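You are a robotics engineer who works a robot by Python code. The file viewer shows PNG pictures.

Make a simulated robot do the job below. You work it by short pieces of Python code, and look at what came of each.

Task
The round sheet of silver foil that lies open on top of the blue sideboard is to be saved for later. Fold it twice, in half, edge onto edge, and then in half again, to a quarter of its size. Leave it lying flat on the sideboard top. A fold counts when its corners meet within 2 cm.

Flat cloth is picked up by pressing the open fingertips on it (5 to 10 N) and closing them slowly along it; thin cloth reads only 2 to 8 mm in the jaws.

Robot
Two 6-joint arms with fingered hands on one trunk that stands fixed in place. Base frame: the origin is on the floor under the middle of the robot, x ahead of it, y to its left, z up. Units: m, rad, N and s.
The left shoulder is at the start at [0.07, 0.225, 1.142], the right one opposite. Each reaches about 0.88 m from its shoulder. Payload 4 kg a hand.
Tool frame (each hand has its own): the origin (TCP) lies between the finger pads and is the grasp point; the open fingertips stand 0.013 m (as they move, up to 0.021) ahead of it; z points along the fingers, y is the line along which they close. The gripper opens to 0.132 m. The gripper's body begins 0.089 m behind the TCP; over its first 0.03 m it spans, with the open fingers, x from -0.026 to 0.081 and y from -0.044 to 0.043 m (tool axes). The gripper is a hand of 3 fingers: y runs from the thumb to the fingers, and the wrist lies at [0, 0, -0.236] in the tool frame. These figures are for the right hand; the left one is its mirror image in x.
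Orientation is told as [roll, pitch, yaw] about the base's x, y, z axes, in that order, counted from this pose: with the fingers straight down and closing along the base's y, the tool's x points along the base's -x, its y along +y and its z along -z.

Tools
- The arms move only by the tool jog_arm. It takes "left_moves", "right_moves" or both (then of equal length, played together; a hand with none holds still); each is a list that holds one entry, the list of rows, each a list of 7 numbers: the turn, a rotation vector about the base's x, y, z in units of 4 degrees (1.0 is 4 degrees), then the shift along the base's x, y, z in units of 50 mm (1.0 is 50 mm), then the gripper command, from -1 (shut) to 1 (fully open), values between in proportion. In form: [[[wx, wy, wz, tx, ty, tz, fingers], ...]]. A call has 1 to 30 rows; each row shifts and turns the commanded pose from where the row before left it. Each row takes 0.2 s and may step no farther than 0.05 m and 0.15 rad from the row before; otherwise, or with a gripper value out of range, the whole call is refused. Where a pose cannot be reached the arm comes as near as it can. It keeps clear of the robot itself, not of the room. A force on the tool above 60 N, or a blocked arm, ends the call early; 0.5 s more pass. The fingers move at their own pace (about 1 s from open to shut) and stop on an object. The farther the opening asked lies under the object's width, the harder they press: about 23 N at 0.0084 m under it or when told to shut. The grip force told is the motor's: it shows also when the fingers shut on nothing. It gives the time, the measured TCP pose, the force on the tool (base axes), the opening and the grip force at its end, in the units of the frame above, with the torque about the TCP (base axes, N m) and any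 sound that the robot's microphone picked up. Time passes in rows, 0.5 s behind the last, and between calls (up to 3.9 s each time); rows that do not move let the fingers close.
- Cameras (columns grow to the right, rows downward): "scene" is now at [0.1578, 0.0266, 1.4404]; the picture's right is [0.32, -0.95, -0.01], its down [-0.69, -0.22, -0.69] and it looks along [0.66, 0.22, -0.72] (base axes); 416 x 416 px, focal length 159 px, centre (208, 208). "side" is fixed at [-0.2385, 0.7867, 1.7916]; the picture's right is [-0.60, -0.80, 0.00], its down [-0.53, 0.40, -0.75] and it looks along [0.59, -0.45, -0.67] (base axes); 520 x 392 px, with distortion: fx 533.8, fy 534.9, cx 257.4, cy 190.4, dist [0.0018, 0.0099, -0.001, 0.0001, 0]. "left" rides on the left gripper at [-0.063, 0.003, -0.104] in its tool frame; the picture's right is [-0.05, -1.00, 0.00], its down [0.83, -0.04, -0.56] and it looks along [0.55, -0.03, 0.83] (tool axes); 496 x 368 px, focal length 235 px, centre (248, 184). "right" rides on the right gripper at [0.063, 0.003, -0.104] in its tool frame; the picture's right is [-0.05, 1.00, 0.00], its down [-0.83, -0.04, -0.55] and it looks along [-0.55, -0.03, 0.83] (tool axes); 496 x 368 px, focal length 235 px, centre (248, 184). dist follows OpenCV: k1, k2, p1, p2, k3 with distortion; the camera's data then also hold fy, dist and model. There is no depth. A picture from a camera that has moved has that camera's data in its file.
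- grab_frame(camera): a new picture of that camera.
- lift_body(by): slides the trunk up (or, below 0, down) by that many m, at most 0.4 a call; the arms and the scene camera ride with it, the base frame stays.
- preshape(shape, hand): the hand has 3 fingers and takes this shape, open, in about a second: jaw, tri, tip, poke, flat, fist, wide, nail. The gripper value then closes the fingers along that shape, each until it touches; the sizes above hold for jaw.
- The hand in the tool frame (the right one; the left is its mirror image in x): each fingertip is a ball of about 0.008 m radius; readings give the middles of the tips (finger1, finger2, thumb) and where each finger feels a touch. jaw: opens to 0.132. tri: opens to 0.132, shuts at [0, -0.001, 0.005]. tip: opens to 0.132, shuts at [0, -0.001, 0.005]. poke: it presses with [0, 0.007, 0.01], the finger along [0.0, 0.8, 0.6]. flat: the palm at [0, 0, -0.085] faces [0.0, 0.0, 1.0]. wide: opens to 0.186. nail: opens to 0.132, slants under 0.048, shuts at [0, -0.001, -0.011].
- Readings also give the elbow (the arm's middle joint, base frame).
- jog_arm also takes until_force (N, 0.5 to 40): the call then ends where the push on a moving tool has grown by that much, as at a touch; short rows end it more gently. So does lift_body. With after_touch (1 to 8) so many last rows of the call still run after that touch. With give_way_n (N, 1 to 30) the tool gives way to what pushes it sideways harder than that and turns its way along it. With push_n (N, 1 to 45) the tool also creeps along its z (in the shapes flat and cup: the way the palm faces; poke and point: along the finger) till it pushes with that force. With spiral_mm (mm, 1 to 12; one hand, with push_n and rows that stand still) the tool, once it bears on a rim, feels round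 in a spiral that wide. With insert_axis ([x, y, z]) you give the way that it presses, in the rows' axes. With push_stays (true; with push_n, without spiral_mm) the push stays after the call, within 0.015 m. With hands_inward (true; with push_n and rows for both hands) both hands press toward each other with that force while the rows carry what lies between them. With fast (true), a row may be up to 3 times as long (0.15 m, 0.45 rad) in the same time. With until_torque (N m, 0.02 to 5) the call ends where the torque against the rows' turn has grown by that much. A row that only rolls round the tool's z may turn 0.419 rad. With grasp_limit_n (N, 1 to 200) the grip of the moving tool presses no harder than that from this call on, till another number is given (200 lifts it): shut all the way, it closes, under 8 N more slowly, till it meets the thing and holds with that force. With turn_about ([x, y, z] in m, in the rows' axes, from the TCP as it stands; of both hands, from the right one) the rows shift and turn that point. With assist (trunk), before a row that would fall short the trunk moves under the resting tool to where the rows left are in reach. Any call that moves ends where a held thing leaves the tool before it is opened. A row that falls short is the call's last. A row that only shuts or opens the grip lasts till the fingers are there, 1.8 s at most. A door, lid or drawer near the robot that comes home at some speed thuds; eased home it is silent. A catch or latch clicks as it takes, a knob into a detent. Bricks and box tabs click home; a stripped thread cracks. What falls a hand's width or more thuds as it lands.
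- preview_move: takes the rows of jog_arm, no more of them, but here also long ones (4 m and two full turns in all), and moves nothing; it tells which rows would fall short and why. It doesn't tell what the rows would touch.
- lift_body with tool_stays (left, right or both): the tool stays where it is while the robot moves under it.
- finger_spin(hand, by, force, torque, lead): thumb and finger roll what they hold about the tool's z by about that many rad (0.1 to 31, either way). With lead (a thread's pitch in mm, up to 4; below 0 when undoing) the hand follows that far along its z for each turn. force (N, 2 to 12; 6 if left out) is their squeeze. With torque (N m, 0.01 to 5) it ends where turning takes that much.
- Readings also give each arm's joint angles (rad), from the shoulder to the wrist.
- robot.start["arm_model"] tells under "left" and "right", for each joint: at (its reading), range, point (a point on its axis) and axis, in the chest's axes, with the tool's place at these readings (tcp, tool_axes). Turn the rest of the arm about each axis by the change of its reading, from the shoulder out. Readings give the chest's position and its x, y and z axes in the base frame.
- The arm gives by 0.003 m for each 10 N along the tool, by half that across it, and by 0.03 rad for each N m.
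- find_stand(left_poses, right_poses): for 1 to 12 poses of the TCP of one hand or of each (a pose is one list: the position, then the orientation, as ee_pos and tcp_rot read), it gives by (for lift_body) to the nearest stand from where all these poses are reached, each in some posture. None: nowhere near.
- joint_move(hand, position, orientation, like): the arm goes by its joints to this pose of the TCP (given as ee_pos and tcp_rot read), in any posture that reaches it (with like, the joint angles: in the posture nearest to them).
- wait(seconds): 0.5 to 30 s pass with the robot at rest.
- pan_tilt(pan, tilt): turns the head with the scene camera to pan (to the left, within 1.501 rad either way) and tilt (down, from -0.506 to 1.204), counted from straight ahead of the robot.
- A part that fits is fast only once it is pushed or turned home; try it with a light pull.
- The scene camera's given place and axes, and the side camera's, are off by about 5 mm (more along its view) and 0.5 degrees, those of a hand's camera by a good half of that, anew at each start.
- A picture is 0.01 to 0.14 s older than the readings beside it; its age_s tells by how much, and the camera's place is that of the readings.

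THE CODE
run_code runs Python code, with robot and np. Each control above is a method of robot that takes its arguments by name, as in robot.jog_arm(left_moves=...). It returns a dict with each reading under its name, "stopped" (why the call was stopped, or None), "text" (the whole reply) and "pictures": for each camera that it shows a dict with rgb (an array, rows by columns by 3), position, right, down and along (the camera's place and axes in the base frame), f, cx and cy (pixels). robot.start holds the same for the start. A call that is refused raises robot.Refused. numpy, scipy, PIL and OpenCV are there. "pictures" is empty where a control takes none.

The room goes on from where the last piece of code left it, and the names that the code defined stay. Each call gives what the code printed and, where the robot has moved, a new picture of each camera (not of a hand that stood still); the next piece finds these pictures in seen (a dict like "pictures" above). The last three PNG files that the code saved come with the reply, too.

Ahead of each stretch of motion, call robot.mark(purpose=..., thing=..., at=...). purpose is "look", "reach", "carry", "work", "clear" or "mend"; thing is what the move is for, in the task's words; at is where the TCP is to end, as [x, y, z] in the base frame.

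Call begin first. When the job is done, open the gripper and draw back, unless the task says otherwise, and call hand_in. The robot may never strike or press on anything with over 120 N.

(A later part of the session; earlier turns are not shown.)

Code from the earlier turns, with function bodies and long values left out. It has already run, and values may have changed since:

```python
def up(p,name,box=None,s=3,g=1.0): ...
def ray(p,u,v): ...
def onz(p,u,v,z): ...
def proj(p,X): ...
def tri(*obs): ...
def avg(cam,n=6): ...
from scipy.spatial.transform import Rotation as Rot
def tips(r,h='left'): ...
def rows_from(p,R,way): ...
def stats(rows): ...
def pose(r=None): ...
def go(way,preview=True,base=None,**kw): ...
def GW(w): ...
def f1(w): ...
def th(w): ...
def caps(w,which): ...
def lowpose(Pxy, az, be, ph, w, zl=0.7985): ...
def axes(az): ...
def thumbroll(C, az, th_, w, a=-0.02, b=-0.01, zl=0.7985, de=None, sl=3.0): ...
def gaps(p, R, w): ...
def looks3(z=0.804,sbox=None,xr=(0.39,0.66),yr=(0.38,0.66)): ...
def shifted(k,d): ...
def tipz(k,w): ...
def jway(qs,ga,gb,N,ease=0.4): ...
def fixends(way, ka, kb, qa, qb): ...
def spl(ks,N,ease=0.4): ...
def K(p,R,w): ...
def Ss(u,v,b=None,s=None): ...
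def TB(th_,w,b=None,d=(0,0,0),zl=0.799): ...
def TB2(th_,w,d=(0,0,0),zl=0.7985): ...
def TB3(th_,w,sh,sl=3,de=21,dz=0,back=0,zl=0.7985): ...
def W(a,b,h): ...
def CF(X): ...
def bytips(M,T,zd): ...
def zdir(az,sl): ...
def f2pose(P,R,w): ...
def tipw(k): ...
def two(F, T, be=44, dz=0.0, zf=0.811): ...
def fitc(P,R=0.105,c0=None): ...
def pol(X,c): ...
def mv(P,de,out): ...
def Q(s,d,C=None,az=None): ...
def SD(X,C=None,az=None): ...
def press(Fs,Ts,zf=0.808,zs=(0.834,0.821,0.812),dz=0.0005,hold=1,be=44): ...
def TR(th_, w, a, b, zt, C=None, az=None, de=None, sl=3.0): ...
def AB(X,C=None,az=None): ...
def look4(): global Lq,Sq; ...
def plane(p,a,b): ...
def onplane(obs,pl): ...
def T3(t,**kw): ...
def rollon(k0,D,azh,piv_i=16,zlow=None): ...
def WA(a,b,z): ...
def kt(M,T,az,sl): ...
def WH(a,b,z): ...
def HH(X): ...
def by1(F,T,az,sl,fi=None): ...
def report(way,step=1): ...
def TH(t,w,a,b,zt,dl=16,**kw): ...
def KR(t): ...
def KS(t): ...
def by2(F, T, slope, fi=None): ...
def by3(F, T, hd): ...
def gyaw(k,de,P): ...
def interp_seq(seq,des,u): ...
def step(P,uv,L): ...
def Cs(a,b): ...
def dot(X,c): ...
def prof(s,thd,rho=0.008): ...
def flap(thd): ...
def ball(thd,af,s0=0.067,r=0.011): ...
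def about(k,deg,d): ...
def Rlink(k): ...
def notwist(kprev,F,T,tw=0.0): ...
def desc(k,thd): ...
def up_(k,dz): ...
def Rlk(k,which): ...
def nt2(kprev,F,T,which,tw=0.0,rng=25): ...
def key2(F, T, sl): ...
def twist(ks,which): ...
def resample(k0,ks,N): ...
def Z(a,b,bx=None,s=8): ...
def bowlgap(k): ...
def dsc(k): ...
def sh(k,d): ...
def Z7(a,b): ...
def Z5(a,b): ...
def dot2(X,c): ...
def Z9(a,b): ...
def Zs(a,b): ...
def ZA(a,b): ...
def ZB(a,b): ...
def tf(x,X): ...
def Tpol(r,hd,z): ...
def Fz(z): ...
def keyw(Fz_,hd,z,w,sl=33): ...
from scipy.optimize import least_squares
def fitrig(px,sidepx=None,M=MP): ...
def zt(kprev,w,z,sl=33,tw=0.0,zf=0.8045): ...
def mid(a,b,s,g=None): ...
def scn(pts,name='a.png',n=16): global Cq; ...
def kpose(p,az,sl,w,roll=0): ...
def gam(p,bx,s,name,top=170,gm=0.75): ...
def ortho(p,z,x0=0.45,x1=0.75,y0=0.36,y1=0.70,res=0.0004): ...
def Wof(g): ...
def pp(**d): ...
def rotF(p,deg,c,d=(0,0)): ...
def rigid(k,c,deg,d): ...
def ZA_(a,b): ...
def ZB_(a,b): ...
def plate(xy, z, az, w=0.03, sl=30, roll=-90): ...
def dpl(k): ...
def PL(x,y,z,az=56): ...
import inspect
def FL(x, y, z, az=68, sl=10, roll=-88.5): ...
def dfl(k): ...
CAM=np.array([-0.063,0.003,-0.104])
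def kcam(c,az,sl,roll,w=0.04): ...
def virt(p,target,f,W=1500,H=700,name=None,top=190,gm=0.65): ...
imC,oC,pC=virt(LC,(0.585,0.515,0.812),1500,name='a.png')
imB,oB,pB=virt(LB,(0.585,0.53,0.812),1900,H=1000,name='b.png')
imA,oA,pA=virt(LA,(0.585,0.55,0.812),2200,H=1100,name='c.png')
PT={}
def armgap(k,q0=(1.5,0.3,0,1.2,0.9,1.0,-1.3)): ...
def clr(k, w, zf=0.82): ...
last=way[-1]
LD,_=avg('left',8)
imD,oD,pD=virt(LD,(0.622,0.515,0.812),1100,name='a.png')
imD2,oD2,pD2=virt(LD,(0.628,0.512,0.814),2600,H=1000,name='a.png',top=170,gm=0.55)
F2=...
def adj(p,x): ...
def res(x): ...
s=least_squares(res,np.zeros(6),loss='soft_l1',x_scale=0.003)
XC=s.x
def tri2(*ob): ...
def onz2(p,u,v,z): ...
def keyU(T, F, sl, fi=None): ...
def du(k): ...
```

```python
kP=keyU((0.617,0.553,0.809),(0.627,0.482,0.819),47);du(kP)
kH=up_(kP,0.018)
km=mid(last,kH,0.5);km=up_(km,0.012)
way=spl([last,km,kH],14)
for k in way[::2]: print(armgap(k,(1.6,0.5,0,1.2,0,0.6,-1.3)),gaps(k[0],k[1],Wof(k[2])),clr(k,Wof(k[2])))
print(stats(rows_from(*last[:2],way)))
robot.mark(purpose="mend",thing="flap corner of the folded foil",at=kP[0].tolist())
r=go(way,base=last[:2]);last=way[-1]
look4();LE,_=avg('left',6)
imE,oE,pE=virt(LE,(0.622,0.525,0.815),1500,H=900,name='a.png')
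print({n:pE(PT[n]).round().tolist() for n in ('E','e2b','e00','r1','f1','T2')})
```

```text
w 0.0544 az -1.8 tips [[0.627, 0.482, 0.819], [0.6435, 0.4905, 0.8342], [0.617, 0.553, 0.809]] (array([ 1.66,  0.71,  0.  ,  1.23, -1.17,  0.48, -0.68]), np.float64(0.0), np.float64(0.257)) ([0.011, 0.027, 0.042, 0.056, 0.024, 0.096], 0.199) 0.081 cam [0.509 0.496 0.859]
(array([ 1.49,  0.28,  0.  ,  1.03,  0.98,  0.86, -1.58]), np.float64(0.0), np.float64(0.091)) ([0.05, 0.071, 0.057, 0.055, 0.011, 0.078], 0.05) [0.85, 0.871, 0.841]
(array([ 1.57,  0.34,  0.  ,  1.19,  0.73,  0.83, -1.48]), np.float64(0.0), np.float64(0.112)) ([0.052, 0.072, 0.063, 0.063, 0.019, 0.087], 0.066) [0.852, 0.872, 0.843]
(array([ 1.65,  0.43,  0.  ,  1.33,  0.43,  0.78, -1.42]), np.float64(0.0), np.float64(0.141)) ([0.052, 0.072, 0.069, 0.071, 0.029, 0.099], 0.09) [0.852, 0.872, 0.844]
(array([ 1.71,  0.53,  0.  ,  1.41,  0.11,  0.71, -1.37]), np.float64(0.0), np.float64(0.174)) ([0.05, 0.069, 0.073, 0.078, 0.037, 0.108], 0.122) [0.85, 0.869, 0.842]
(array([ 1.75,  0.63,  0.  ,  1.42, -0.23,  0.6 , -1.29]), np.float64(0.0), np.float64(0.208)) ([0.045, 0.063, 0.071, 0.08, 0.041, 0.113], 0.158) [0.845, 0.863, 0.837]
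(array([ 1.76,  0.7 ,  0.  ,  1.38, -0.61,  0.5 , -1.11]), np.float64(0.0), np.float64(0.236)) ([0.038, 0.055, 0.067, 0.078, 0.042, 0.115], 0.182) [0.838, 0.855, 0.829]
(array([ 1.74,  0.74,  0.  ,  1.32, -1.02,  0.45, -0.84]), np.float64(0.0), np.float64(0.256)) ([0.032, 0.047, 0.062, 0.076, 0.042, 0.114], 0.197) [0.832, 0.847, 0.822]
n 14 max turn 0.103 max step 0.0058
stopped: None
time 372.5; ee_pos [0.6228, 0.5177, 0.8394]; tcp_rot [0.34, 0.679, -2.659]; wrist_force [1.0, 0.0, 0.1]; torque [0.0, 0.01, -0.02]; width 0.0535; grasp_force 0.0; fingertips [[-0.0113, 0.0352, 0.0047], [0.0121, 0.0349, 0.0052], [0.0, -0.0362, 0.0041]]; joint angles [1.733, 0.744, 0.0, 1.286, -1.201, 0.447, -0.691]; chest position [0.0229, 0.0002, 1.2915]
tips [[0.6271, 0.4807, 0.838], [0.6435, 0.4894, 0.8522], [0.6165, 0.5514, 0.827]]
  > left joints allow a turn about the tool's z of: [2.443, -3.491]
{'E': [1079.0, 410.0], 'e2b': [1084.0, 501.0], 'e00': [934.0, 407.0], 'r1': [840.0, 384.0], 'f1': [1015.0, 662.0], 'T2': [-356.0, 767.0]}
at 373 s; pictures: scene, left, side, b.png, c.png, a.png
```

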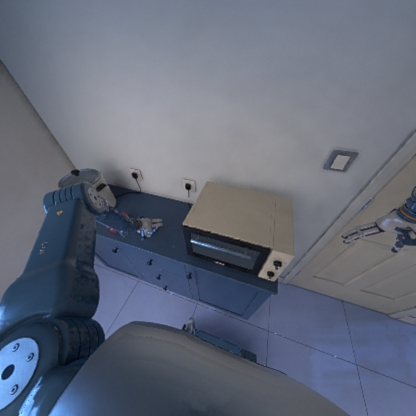

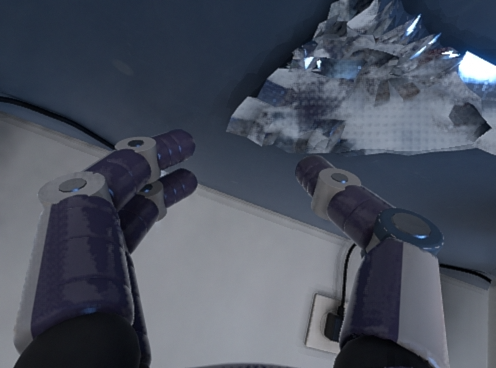

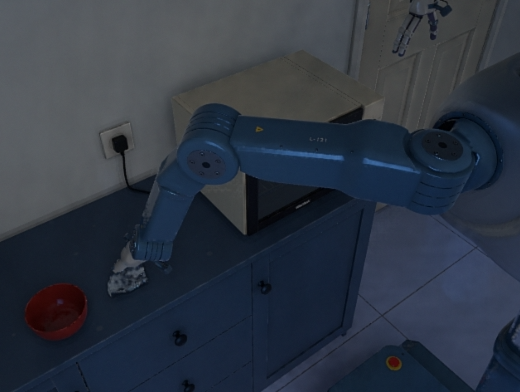

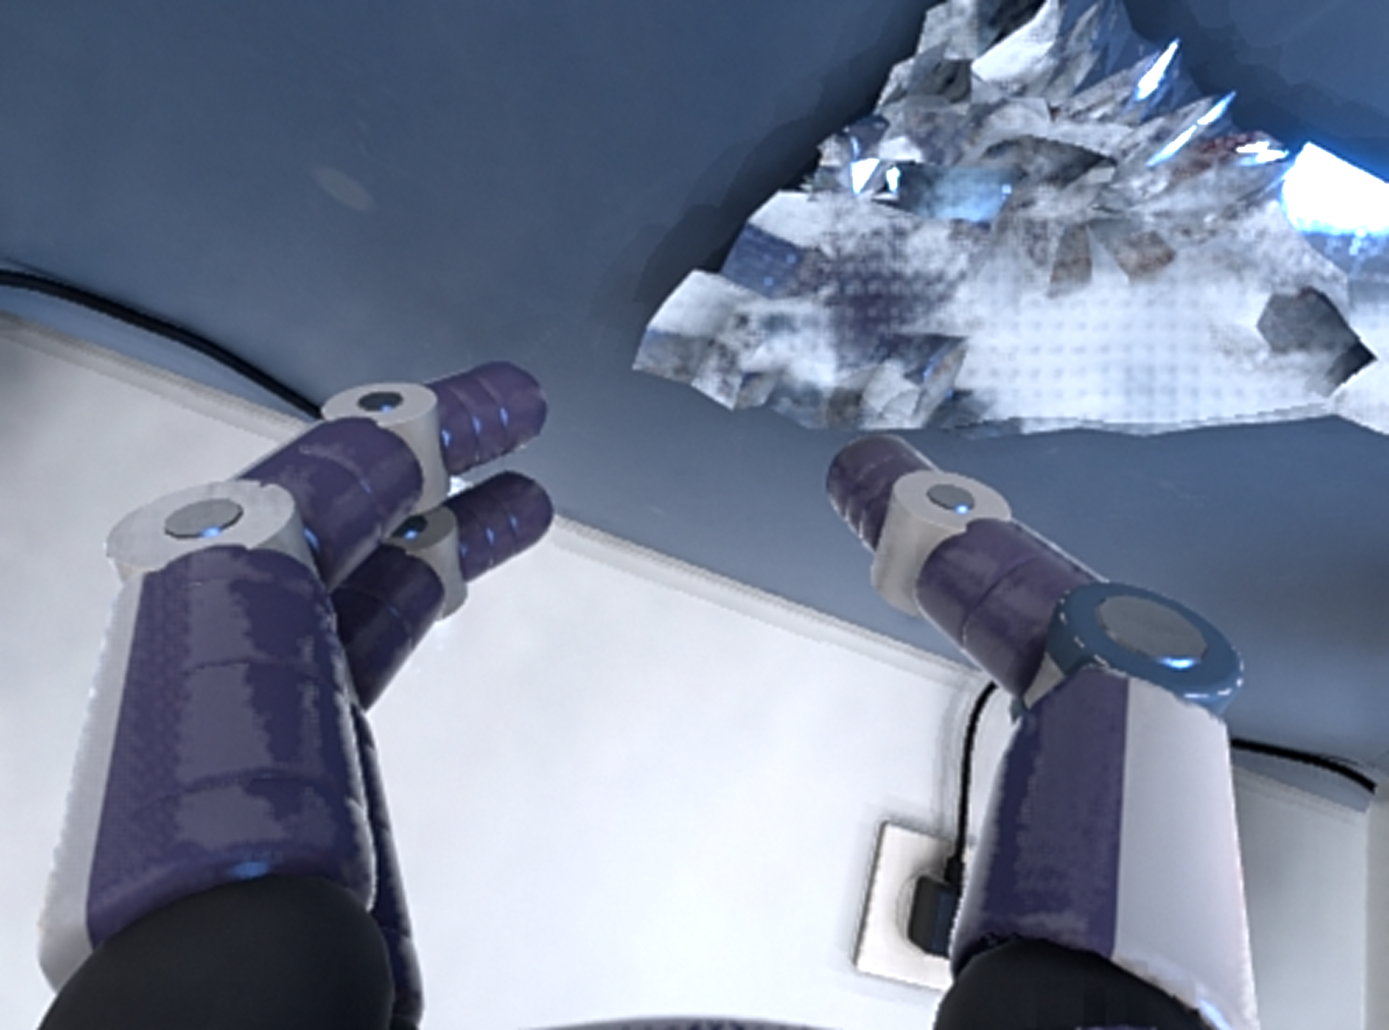

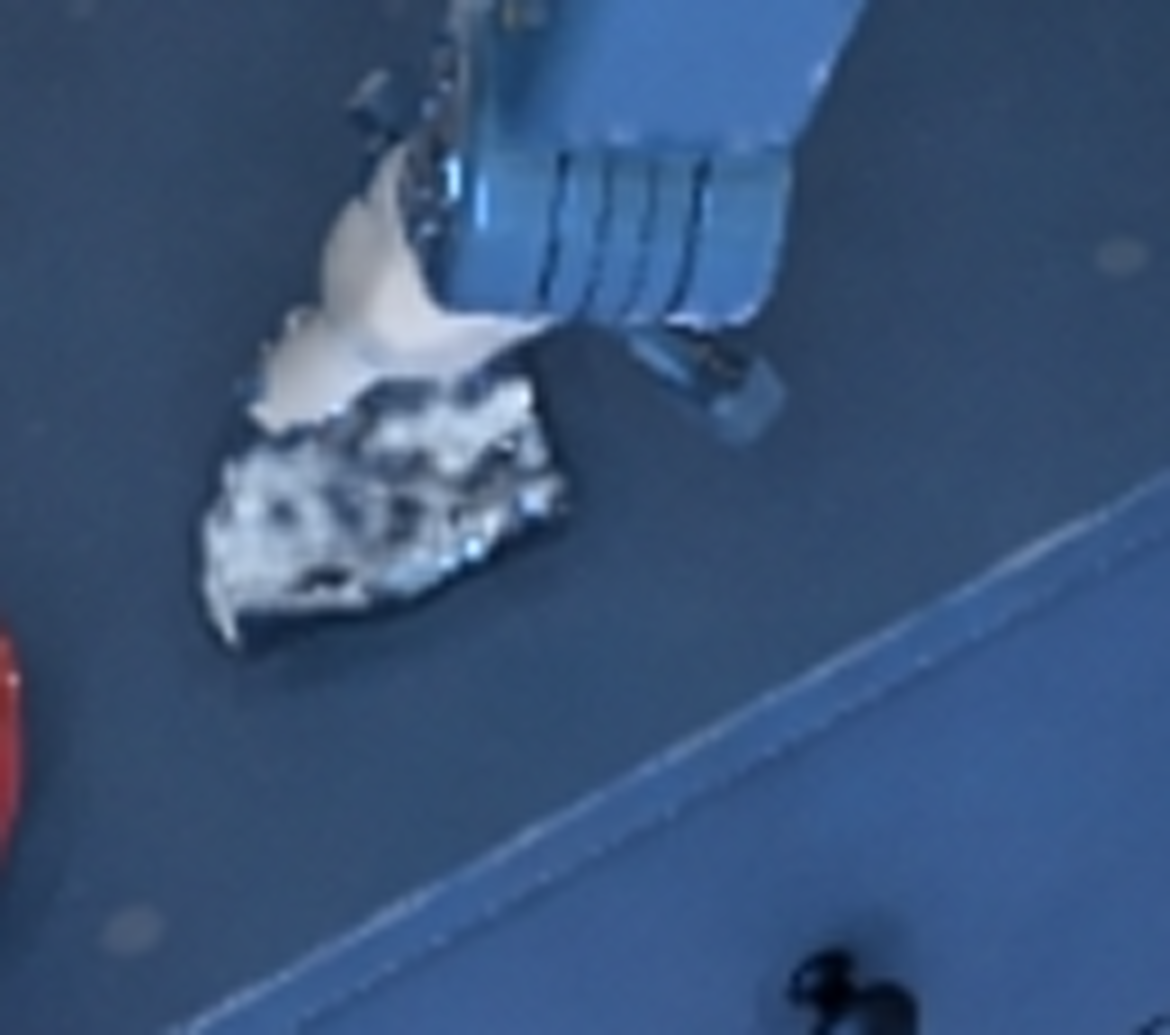

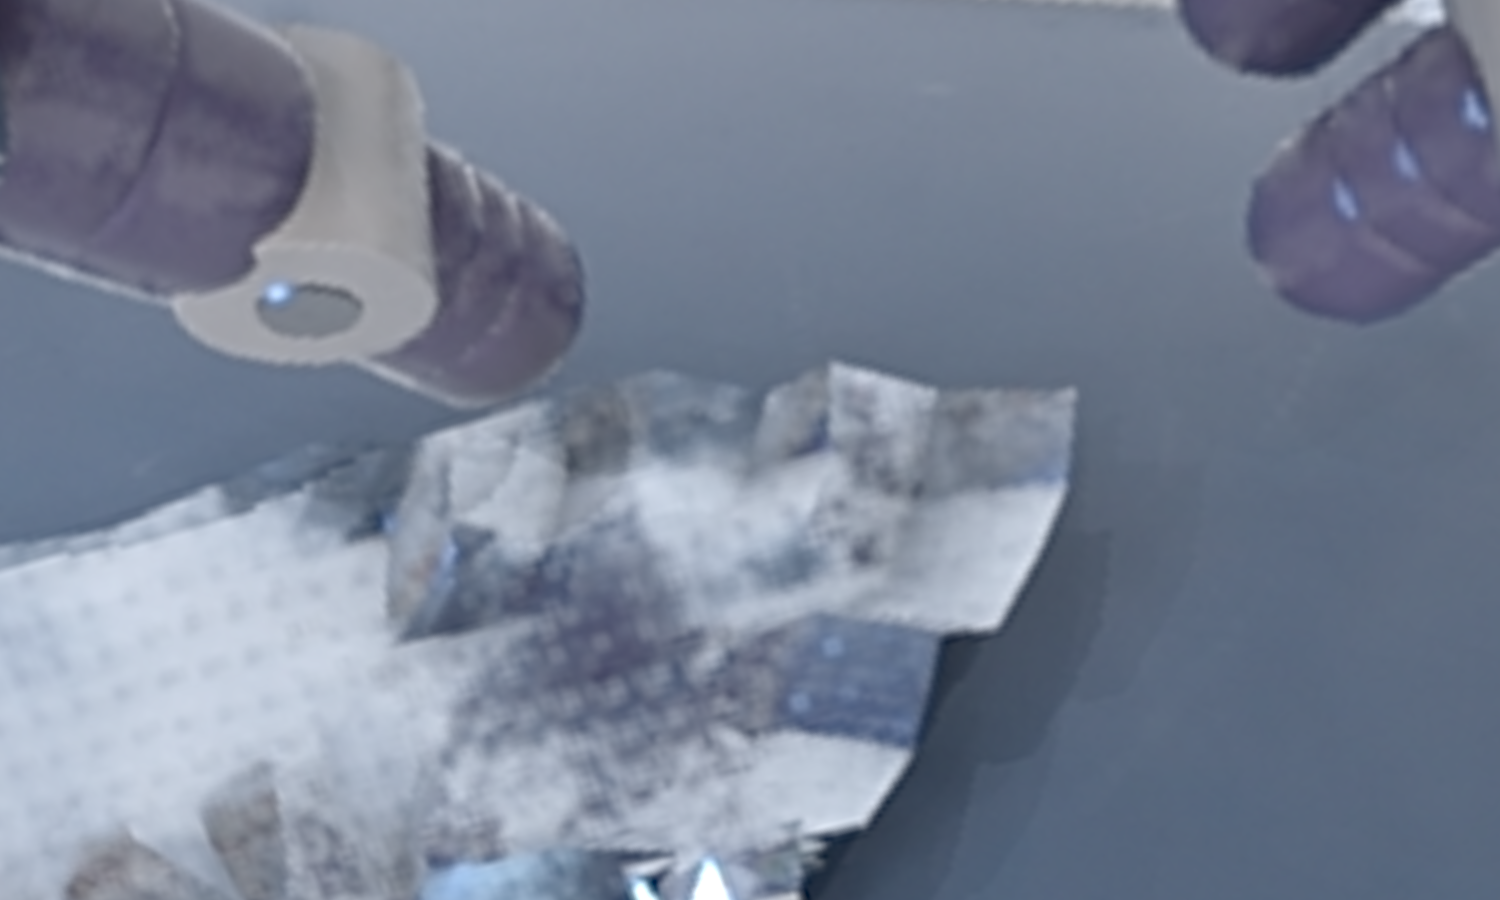

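```python
tp=tips(r);print([pE(X).round().tolist() for X in tp],[round(1500*0.008/np.linalg.norm(X-LE['position'])) for X in tp])
for n,(u,v) in dict(E=(1076,389),e2b=(1067,487),e00=(935,389),r1=(833,361),f1=(1000,628)).items():
    print(n,tri(oE(u,v),*F2[n])[0].round(4),tri(oE(u,v),F2[n][0])[0].round(4),tri2(oE(u,v),*F2[n]))
for n,(u,v) in dict(r2=(660,372),q1=(545,402),q2=(420,440),q3=(452,527),q4=(397,643),v=(762,405)).items(): print(n,[onz(*oE(u,v),z).round(3).tolist() for z in (0.81,0.815,0.82)])
print(pE((0.617,0.553,0.81)),pE((0.612,0.549,0.81)))
```

```text
[[1322.0, 234.0], [1234.0, -6.0], [437.0, 316.0]] [96, 88, 91]
E [0.6276 0.4996 0.8211] [0.6261 0.4979 0.8215] (array([0.62827692, 0.49742542, 0.82029576]), [0.0014194793222635478, 0.0011349471278354086, 0.0008848810728132835, 0.00018696596222390563, 0.0004179911083203604])
e2b [0.6226 0.4988 0.8151] [0.6213 0.4974 0.8157] (array([0.62320526, 0.49626726, 0.81399061]), [0.0010991968562350945, 0.0006640332421720979, 0.0010550210331421535, 0.0006952886734007184, 0.00020248995574707242])
e00 [0.6346 0.5127 0.8162] [0.633  0.5107 0.817 ] (array([0.63516524, 0.5110454 , 0.81509635]), [0.0011478874148648187, 0.00044065091300754994, 0.0013970064594295139, 0.0003209571520850282, 8.663556964515163e-05])
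r1 [0.6279 0.5195 0.8214] [0.6276 0.5192 0.8212] (array([0.62811069, 0.51929777, 0.81974005]), [0.0014081281554001747, 0.00011074988919733018, 0.0014589976361688815, 0.00030210915725490046])
f1 [0.6052 0.5019 0.8109] [0.6048 0.5004 0.8117] (array([0.60554268, 0.49920211, 0.80957156]), [0.0012767092640143139, 0.00017951557231871216, 0.0013755276261239147, 0.0014021721395392481])
r2 [[0.645, 0.541, 0.81], [0.635, 0.538, 0.815], [0.625, 0.534, 0.82]]
q1 [[0.635, 0.55, 0.81], [0.626, 0.546, 0.815], [0.617, 0.542, 0.82]]
q2 [[0.624, 0.559, 0.81], [0.616, 0.554, 0.815], [0.607, 0.549, 0.82]]
q3 [[0.61, 0.549, 0.81], [0.603, 0.545, 0.815], [0.596, 0.541, 0.82]]
q4 [[0.593, 0.545, 0.81], [0.587, 0.541, 0.815], [0.581, 0.538, 0.82]]
v [[0.64, 0.529, 0.81], [0.631, 0.526, 0.815], [0.621, 0.524, 0.82]]
[442.05193826 482.32761845] [457.85774589 515.75578568]
at 373 s; pictures: none, as the robot has not moved
```

```python
TP=np.array([0.618,0.542,0.8075])
kP=keyU(TP,(0.627,0.4835,0.8135),47);du(kP)
k1=up_(kP,0.017)
way=[mid(last,k1,s) for s in (0.3,0.7,1)]+[up_(kP,d) for d in (0.015,0.012,0.009,0.007,0.005,0.003,0.0015,0,0)]
r=go(way,base=last[:2],until_force=3.5);last=way[-1] if not r['stopped'] else (*pose(),kP[2])
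LE,_=avg('left',6);imE,oE,pE=virt(LE,(0.622,0.52,0.815),1700,H=900,name='a.png');up(LE,'b.png',s=2.8,g=1.6)
```

```text
w 0.0413 az 1.1 tips [[0.627, 0.4835, 0.8135], [0.6432, 0.4924, 0.8288], [0.618, 0.542, 0.8075]] (array([ 1.66,  0.69,  0.  ,  1.26, -1.03,  0.48, -0.78]), np.float64(0.0), np.float64(0.247)) ([0.006, 0.021, 0.038, 0.053, 0.02, 0.092], 0.193) 0.087 cam [0.511 0.486 0.855]
stopped: stopped in row 12 (left hand): the force on the tool changed by as much as was asked; the commanded pose now lies on the row's line, as far along as the tool got
time 375.5; ee_pos [0.6241, 0.5115, 0.822]; tcp_rot [0.33, 0.685, -2.627]; wrist_force [0.0, 0.2, 2.2]; torque [0.08, 0.02, 0.0]; width 0.0412; grasp_force 0.0; fingertips [[-0.0121, 0.0288, 0.0043], [0.0123, 0.0284, 0.0046], [-0.0006, -0.0289, 0.0039]]; joint angles [1.672, 0.693, 0.0, 1.272, -1.03, 0.466, -0.775]; chest position [0.0225, 0.0, 1.2915]
tips [[0.6271, 0.4803, 0.8184], [0.6437, 0.49, 0.8335], [0.6181, 0.538, 0.8115]]
  > left_touch: [-, -, [-0.0052, -0.0335, 0.0139]]
  > left joints allow a turn about the tool's z of: [2.269, -3.665]
  > stopped in row 12 (left hand): the force on the tool changed by as much as was asked; the commanded pose now lies on the row's line, as far along as the tool got
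at 375 s; pictures: scene, left, side, a.png, b.png
```

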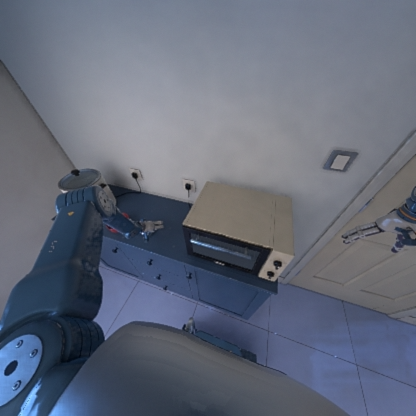

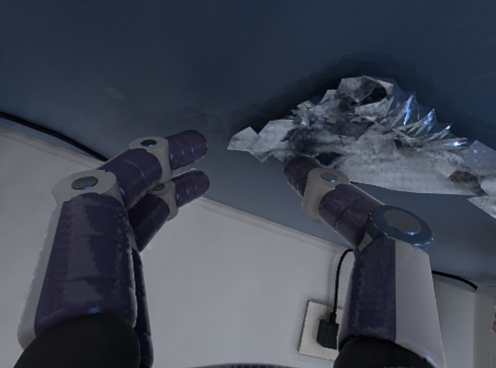

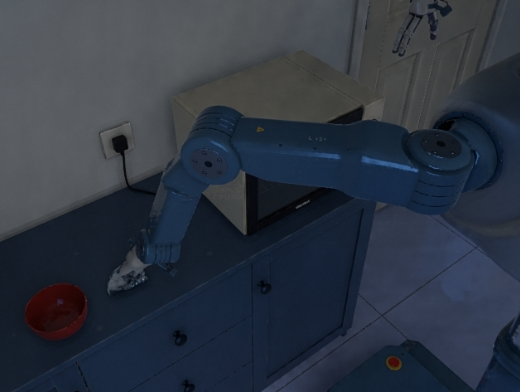

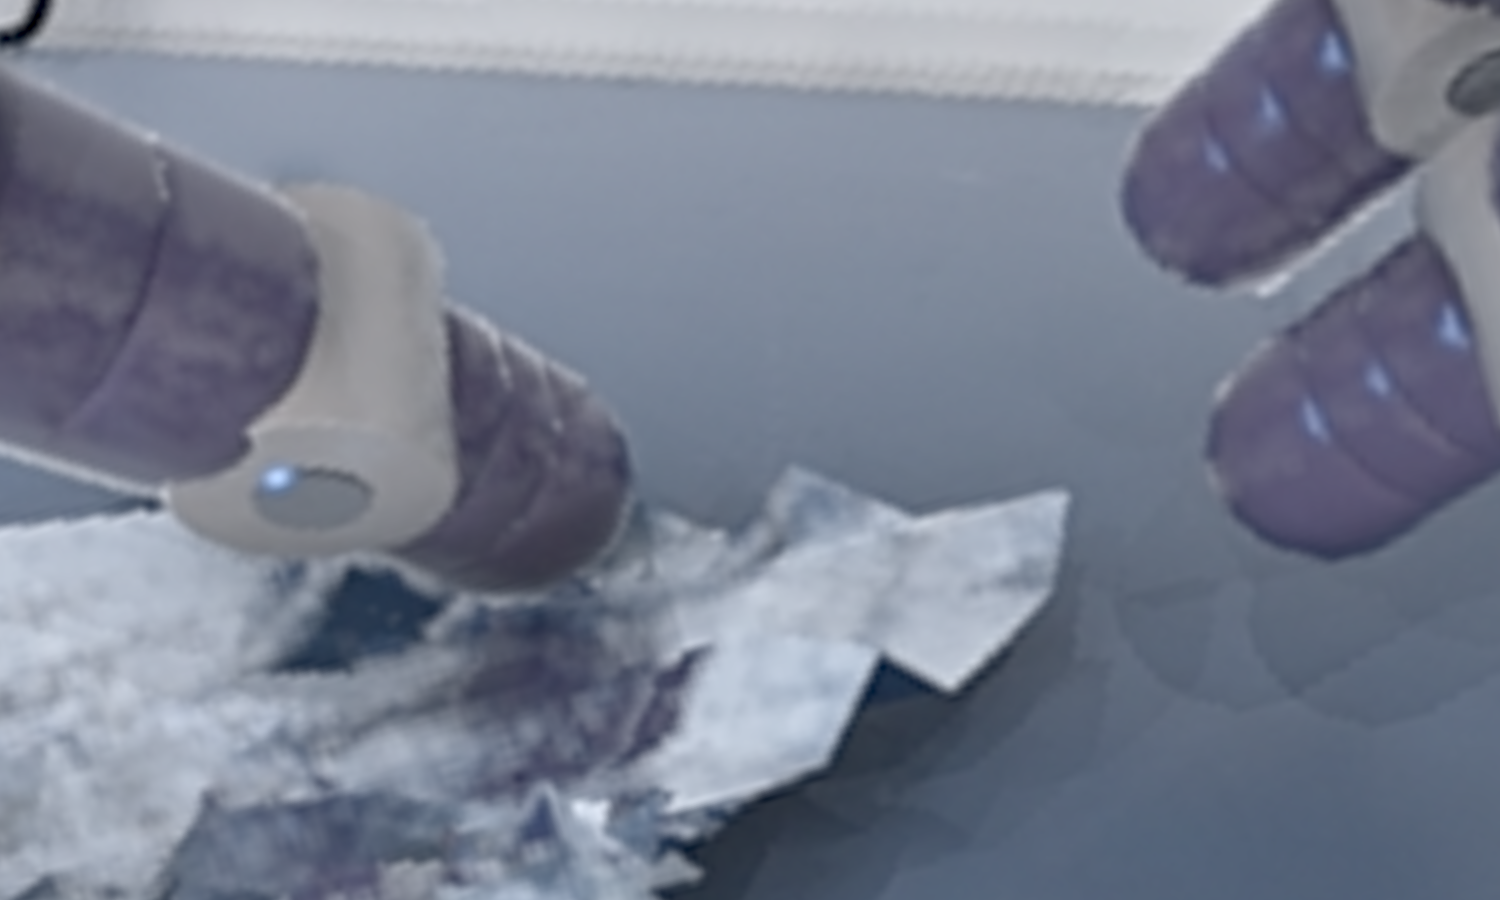

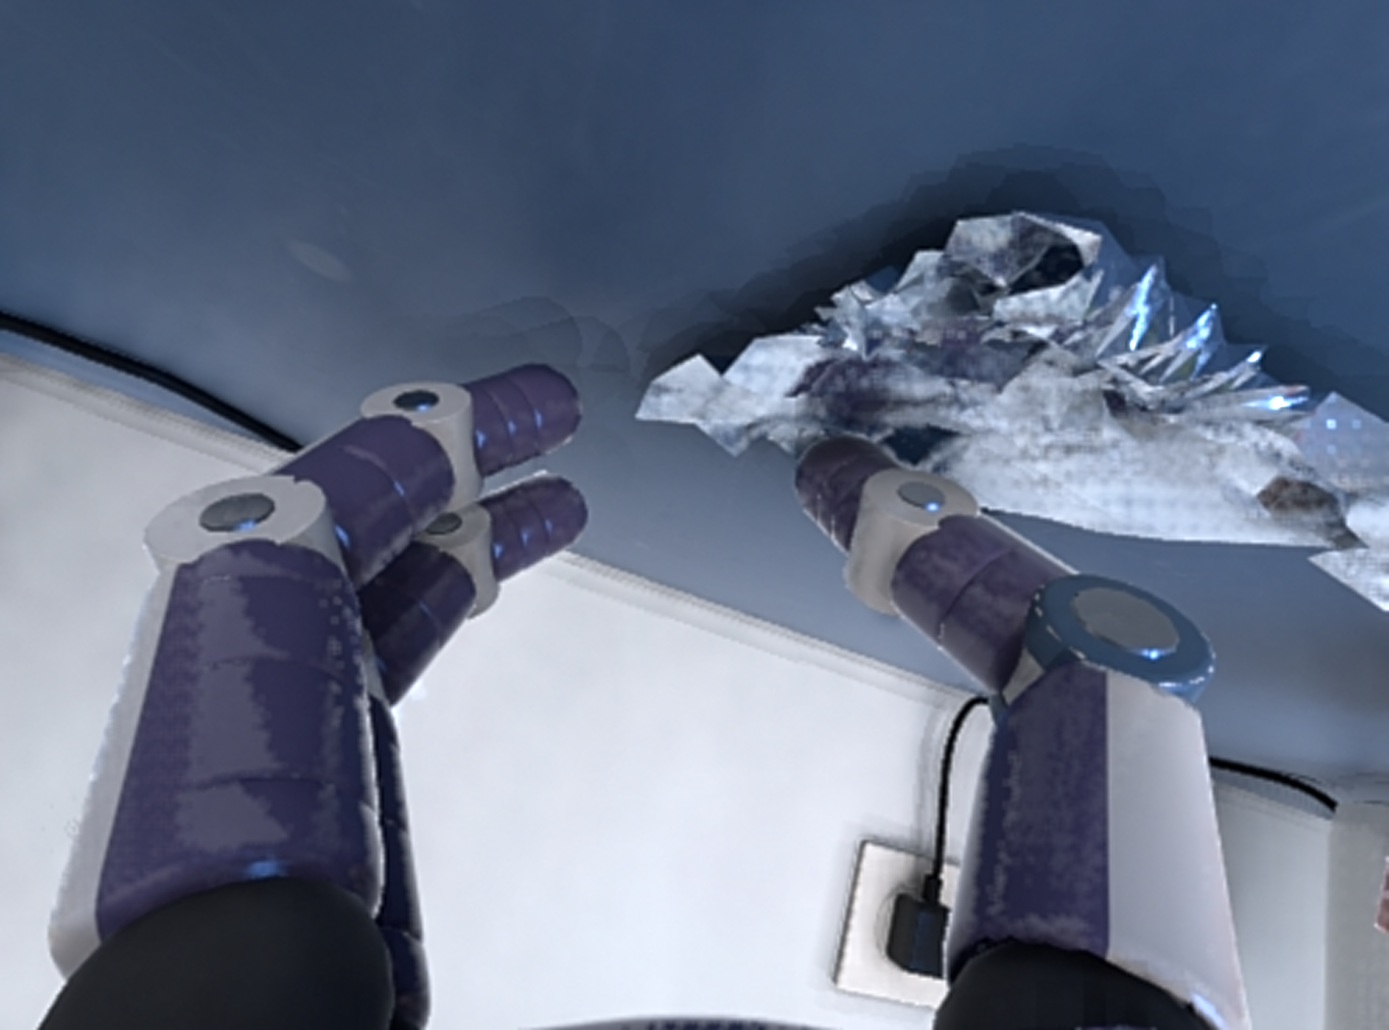

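```python
def onx(p,u,v,x):
    o,d=ray(p,u,v);return o+d*(x-o[0])/d[0]
for n,(u,v),x in (('E',(1068,490),0.630),('e2b',(1052,590),0.623),('f1',(950,692),0.606),('e00',(913,517),0.635),('r1',(795,465),0.63),('f2',(880,652),0.601)):
    print(n,onx(*oE(u,v),x).round(4))
tp=tips(r);print(tp.round(4),onx(*oE(1318,445),tp[0,0]).round(4),onx(*oE(520,485),tp[2,0]).round(4))
print('cmd',tipw(last).round(4))
```

```text
E [0.63   0.4976 0.8116]
e2b [0.623  0.4974 0.8065]
f1 [0.606  0.5012 0.8064]
e00 [0.635  0.5104 0.8056]
r1 [0.63   0.5189 0.811 ]
f2 [0.601  0.5047 0.8112]
[[0.6271 0.4803 0.8184]
 [0.6437 0.49   0.8335]
 [0.6181 0.538  0.8115]] [0.6271 0.4804 0.8182] [0.6181 0.5369 0.8116]
cmd [[0.6278 0.481  0.8175]
 [0.6439 0.4901 0.8327]
 [0.6184 0.5394 0.8112]]
at 375 s; pictures: none, as the robot has not moved
```

```python
TP=np.array([0.6184,0.5394,0.8098])
ka=keyU(TP,(0.6275,0.4812,0.8092),47);kb=keyU(TP,(0.6265,0.4955,0.8090),47);du(ka);du(kb)
ka=(ka[0],ka[1],last[2])
robot.mark(purpose="mend",thing="nudge the flap's corner onto the lower corner",at=kb[0].tolist())
way=[mid(last,ka,s) for s in (0.35,0.7,1)]+[keyU(TP,(0.627,0.486,0.8091),47),keyU(TP,(0.6268,0.4908,0.809),47),kb,kb]
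print(stats(rows_from(*last[:2],way)),[round(Wof(k[2]),4) for k in way])
r=go(way,base=last[:2],grasp_limit_n=4);last=way[-1] if not r['stopped'] else (*pose(),GW(r['left_width']))
LE,_=avg('left',6);imE,oE,pE=virt(LE,(0.622,0.52,0.815),1700,H=900,name='a.png');up(LE,'b.png',s=2.8,g=1.6)
```

```text
w 0.0407 az 8.1 tips [[0.6275, 0.4812, 0.8092], [0.6438, 0.4885, 0.8252], [0.6184, 0.5394, 0.8098]] (array([ 1.68,  0.65,  0.  ,  1.32, -0.73,  0.46, -1.11]), np.float64(0.0), np.float64(0.228)) ([0.002, 0.018, 0.042, 0.056, 0.021, 0.091], 0.184) 0.1 cam [0.512 0.479 0.852]
w 0.026 az 9.7 tips [[0.6265, 0.4955, 0.809], [0.6421, 0.5046, 0.8248], [0.6184, 0.5394, 0.8098]] (array([ 1.67,  0.66,  0.  ,  1.31, -0.71,  0.45, -1.05]), np.float64(0.0), np.float64(0.23)) ([0.001, 0.017, 0.039, 0.055, 0.02, 0.091], 0.184) 0.092 cam [0.514 0.48  0.852]
n 7 max turn 0.040 max step 0.0026 [0.0413, 0.0413, 0.0413, 0.0357, 0.0308, 0.026, 0.026]
stopped: None
time 377.3; ee_pos [0.6233, 0.5185, 0.818]; tcp_rot [0.241, 0.725, -2.61]; wrist_force [0.9, -1.1, 3.6]; torque [-0.02, -0.01, -0.01]; width 0.0272; grasp_force 3.7; fingertips [[-0.0119, 0.0223, 0.0046], [0.0125, 0.0207, 0.0053], [0.0001, -0.0189, 0.0033]]; joint angles [1.665, 0.656, 0.0, 1.302, -0.698, 0.456, -1.054]; chest position [0.0224, -0.0001, 1.2915]
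tips [[0.6267, 0.4941, 0.8107], [0.6423, 0.5049, 0.8261], [0.6189, 0.5363, 0.8123]]
  > left_touch: [[-0.016, 0.021, 0.0139], -, -]
  > left joints allow a turn about the tool's z of: [2.094, -3.84]
at 377 s; pictures: scene, left, side, a.png, b.png
```

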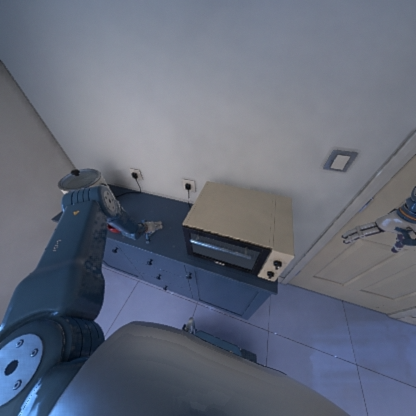

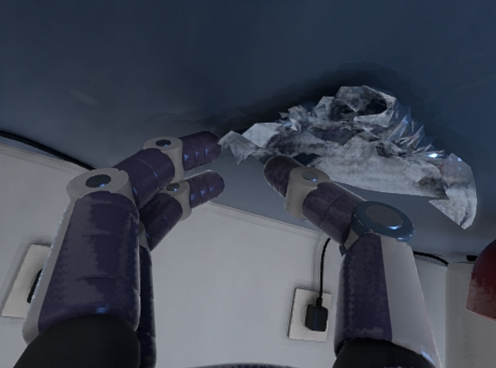

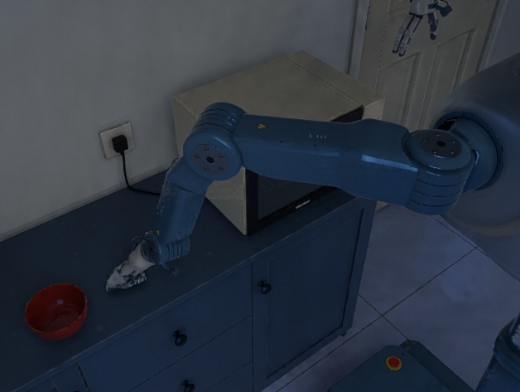

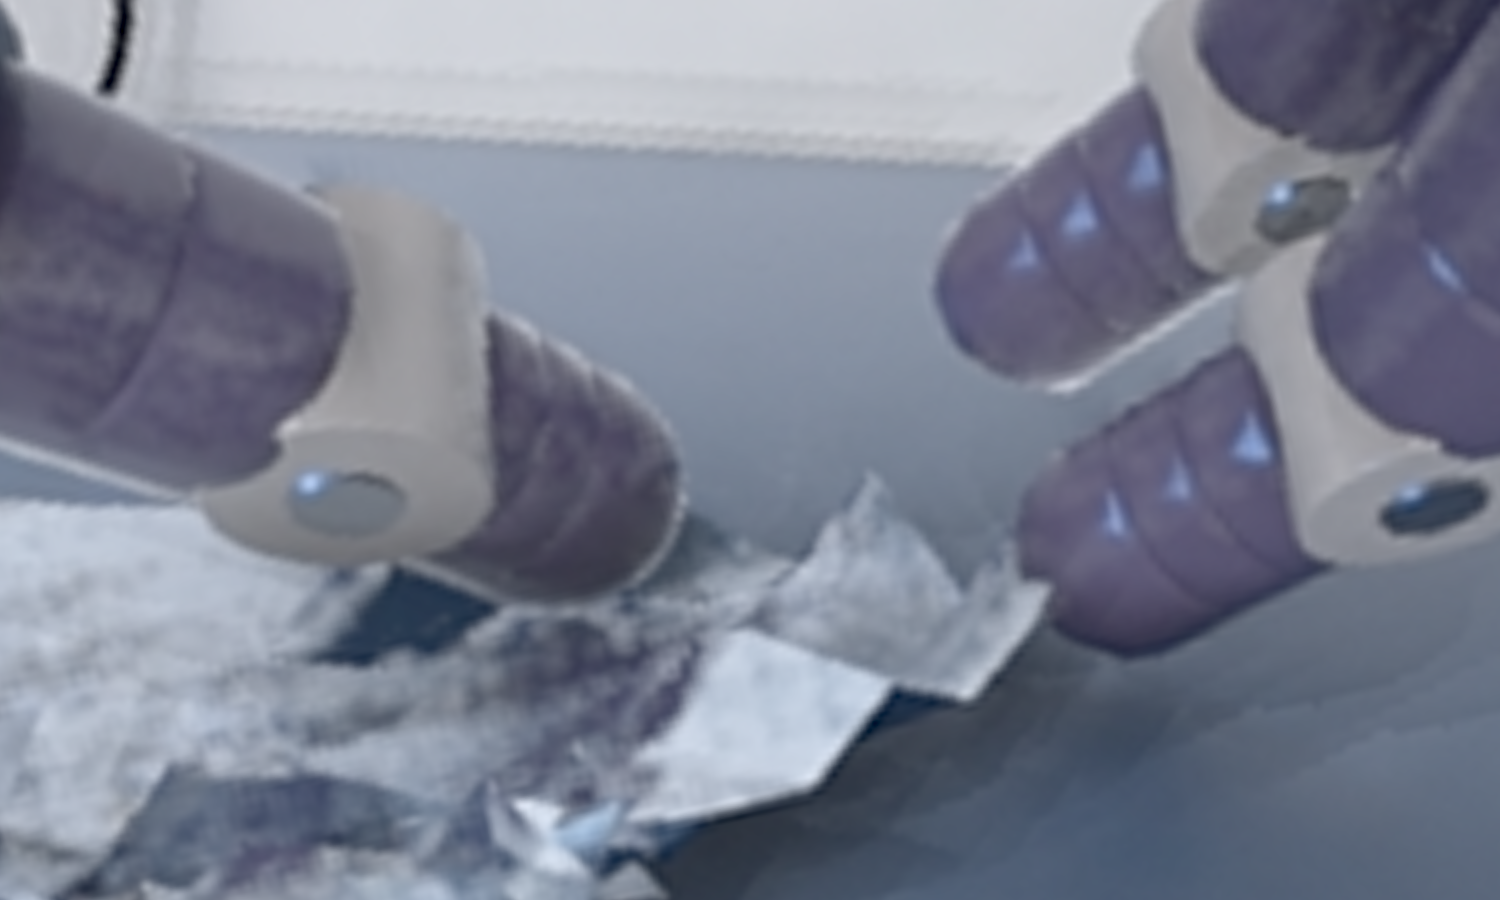

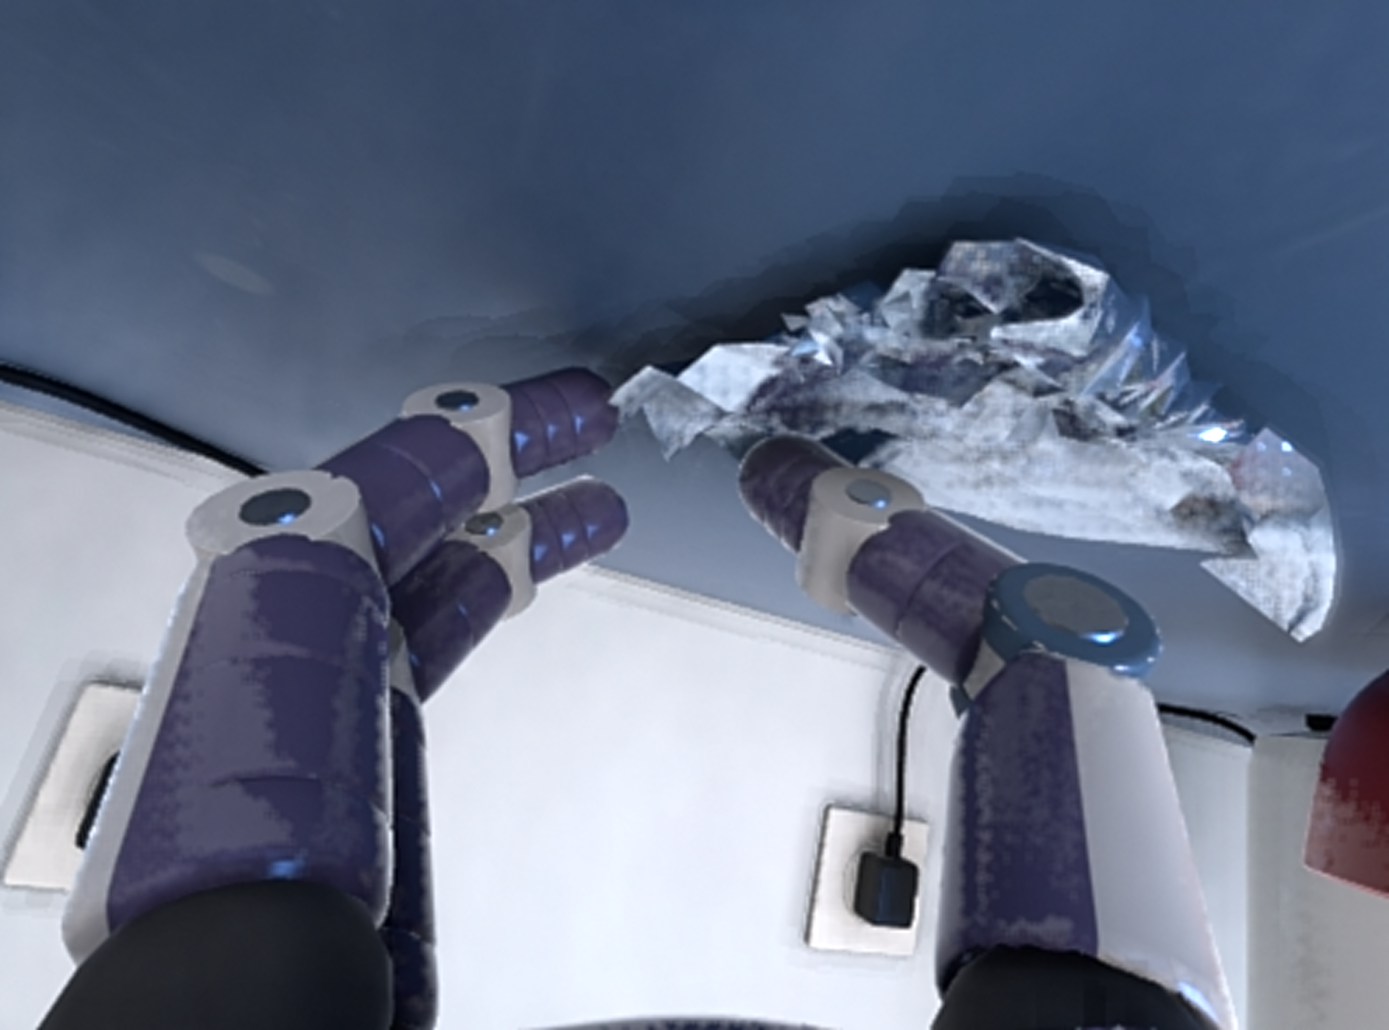

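```python
TP=np.array([0.6184,0.5400,0.8092])
kc=keyU(TP,(0.6262,0.4962,0.8112),47);kd=keyU(TP,(0.6258,0.5008,0.8114),47);ke=keyU(TP,(0.6254,0.5058,0.8114),47)
kc=(kc[0],kc[1],last[2])
way=[mid(last,kc,0.5),kc,kd,ke,ke]
print(stats(rows_from(*last[:2],way)),[round(Wof(k[2]),4) for k in way])
r=go(way,base=last[:2],grasp_limit_n=4);last=way[-1] if not r['stopped'] else (*pose(),GW(r['left_width']))
LE,_=avg('left',6);imE,oE,pE=virt(LE,(0.622,0.52,0.815),1700,H=900,name='a.png');up(LE,'b.png',s=2.8,g=1.6)
```

```text
n 5 max turn 0.062 max step 0.0029 [0.026, 0.026, 0.0211, 0.0158, 0.0158]
stopped: None
time 379.0; ee_pos [0.6206, 0.5268, 0.8178]; tcp_rot [0.402, 0.652, -2.44]; wrist_force [-0.2, 0.3, 2.6]; torque [0.07, 0.02, -0.02]; width 0.0144; grasp_force 3.0; fingertips [[-0.012, 0.0164, 0.0053], [0.0117, 0.0147, 0.0035], [-0.0005, -0.0126, 0.0028]]; joint angles [1.655, 0.691, 0.0, 1.258, -0.935, 0.456, -0.705]; chest position [0.0226, 0.0001, 1.2915]
tips [[0.6237, 0.5069, 0.8117], [0.6361, 0.5204, 0.8269], [0.617, 0.5375, 0.8115]]
  > left_touch: [-, -, [-0.0056, -0.0155, 0.0147]]
  > left joints allow a turn about the tool's z of: [2.443, -3.491]
at 379 s; pictures: scene, left, side, a.png, b.png
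```

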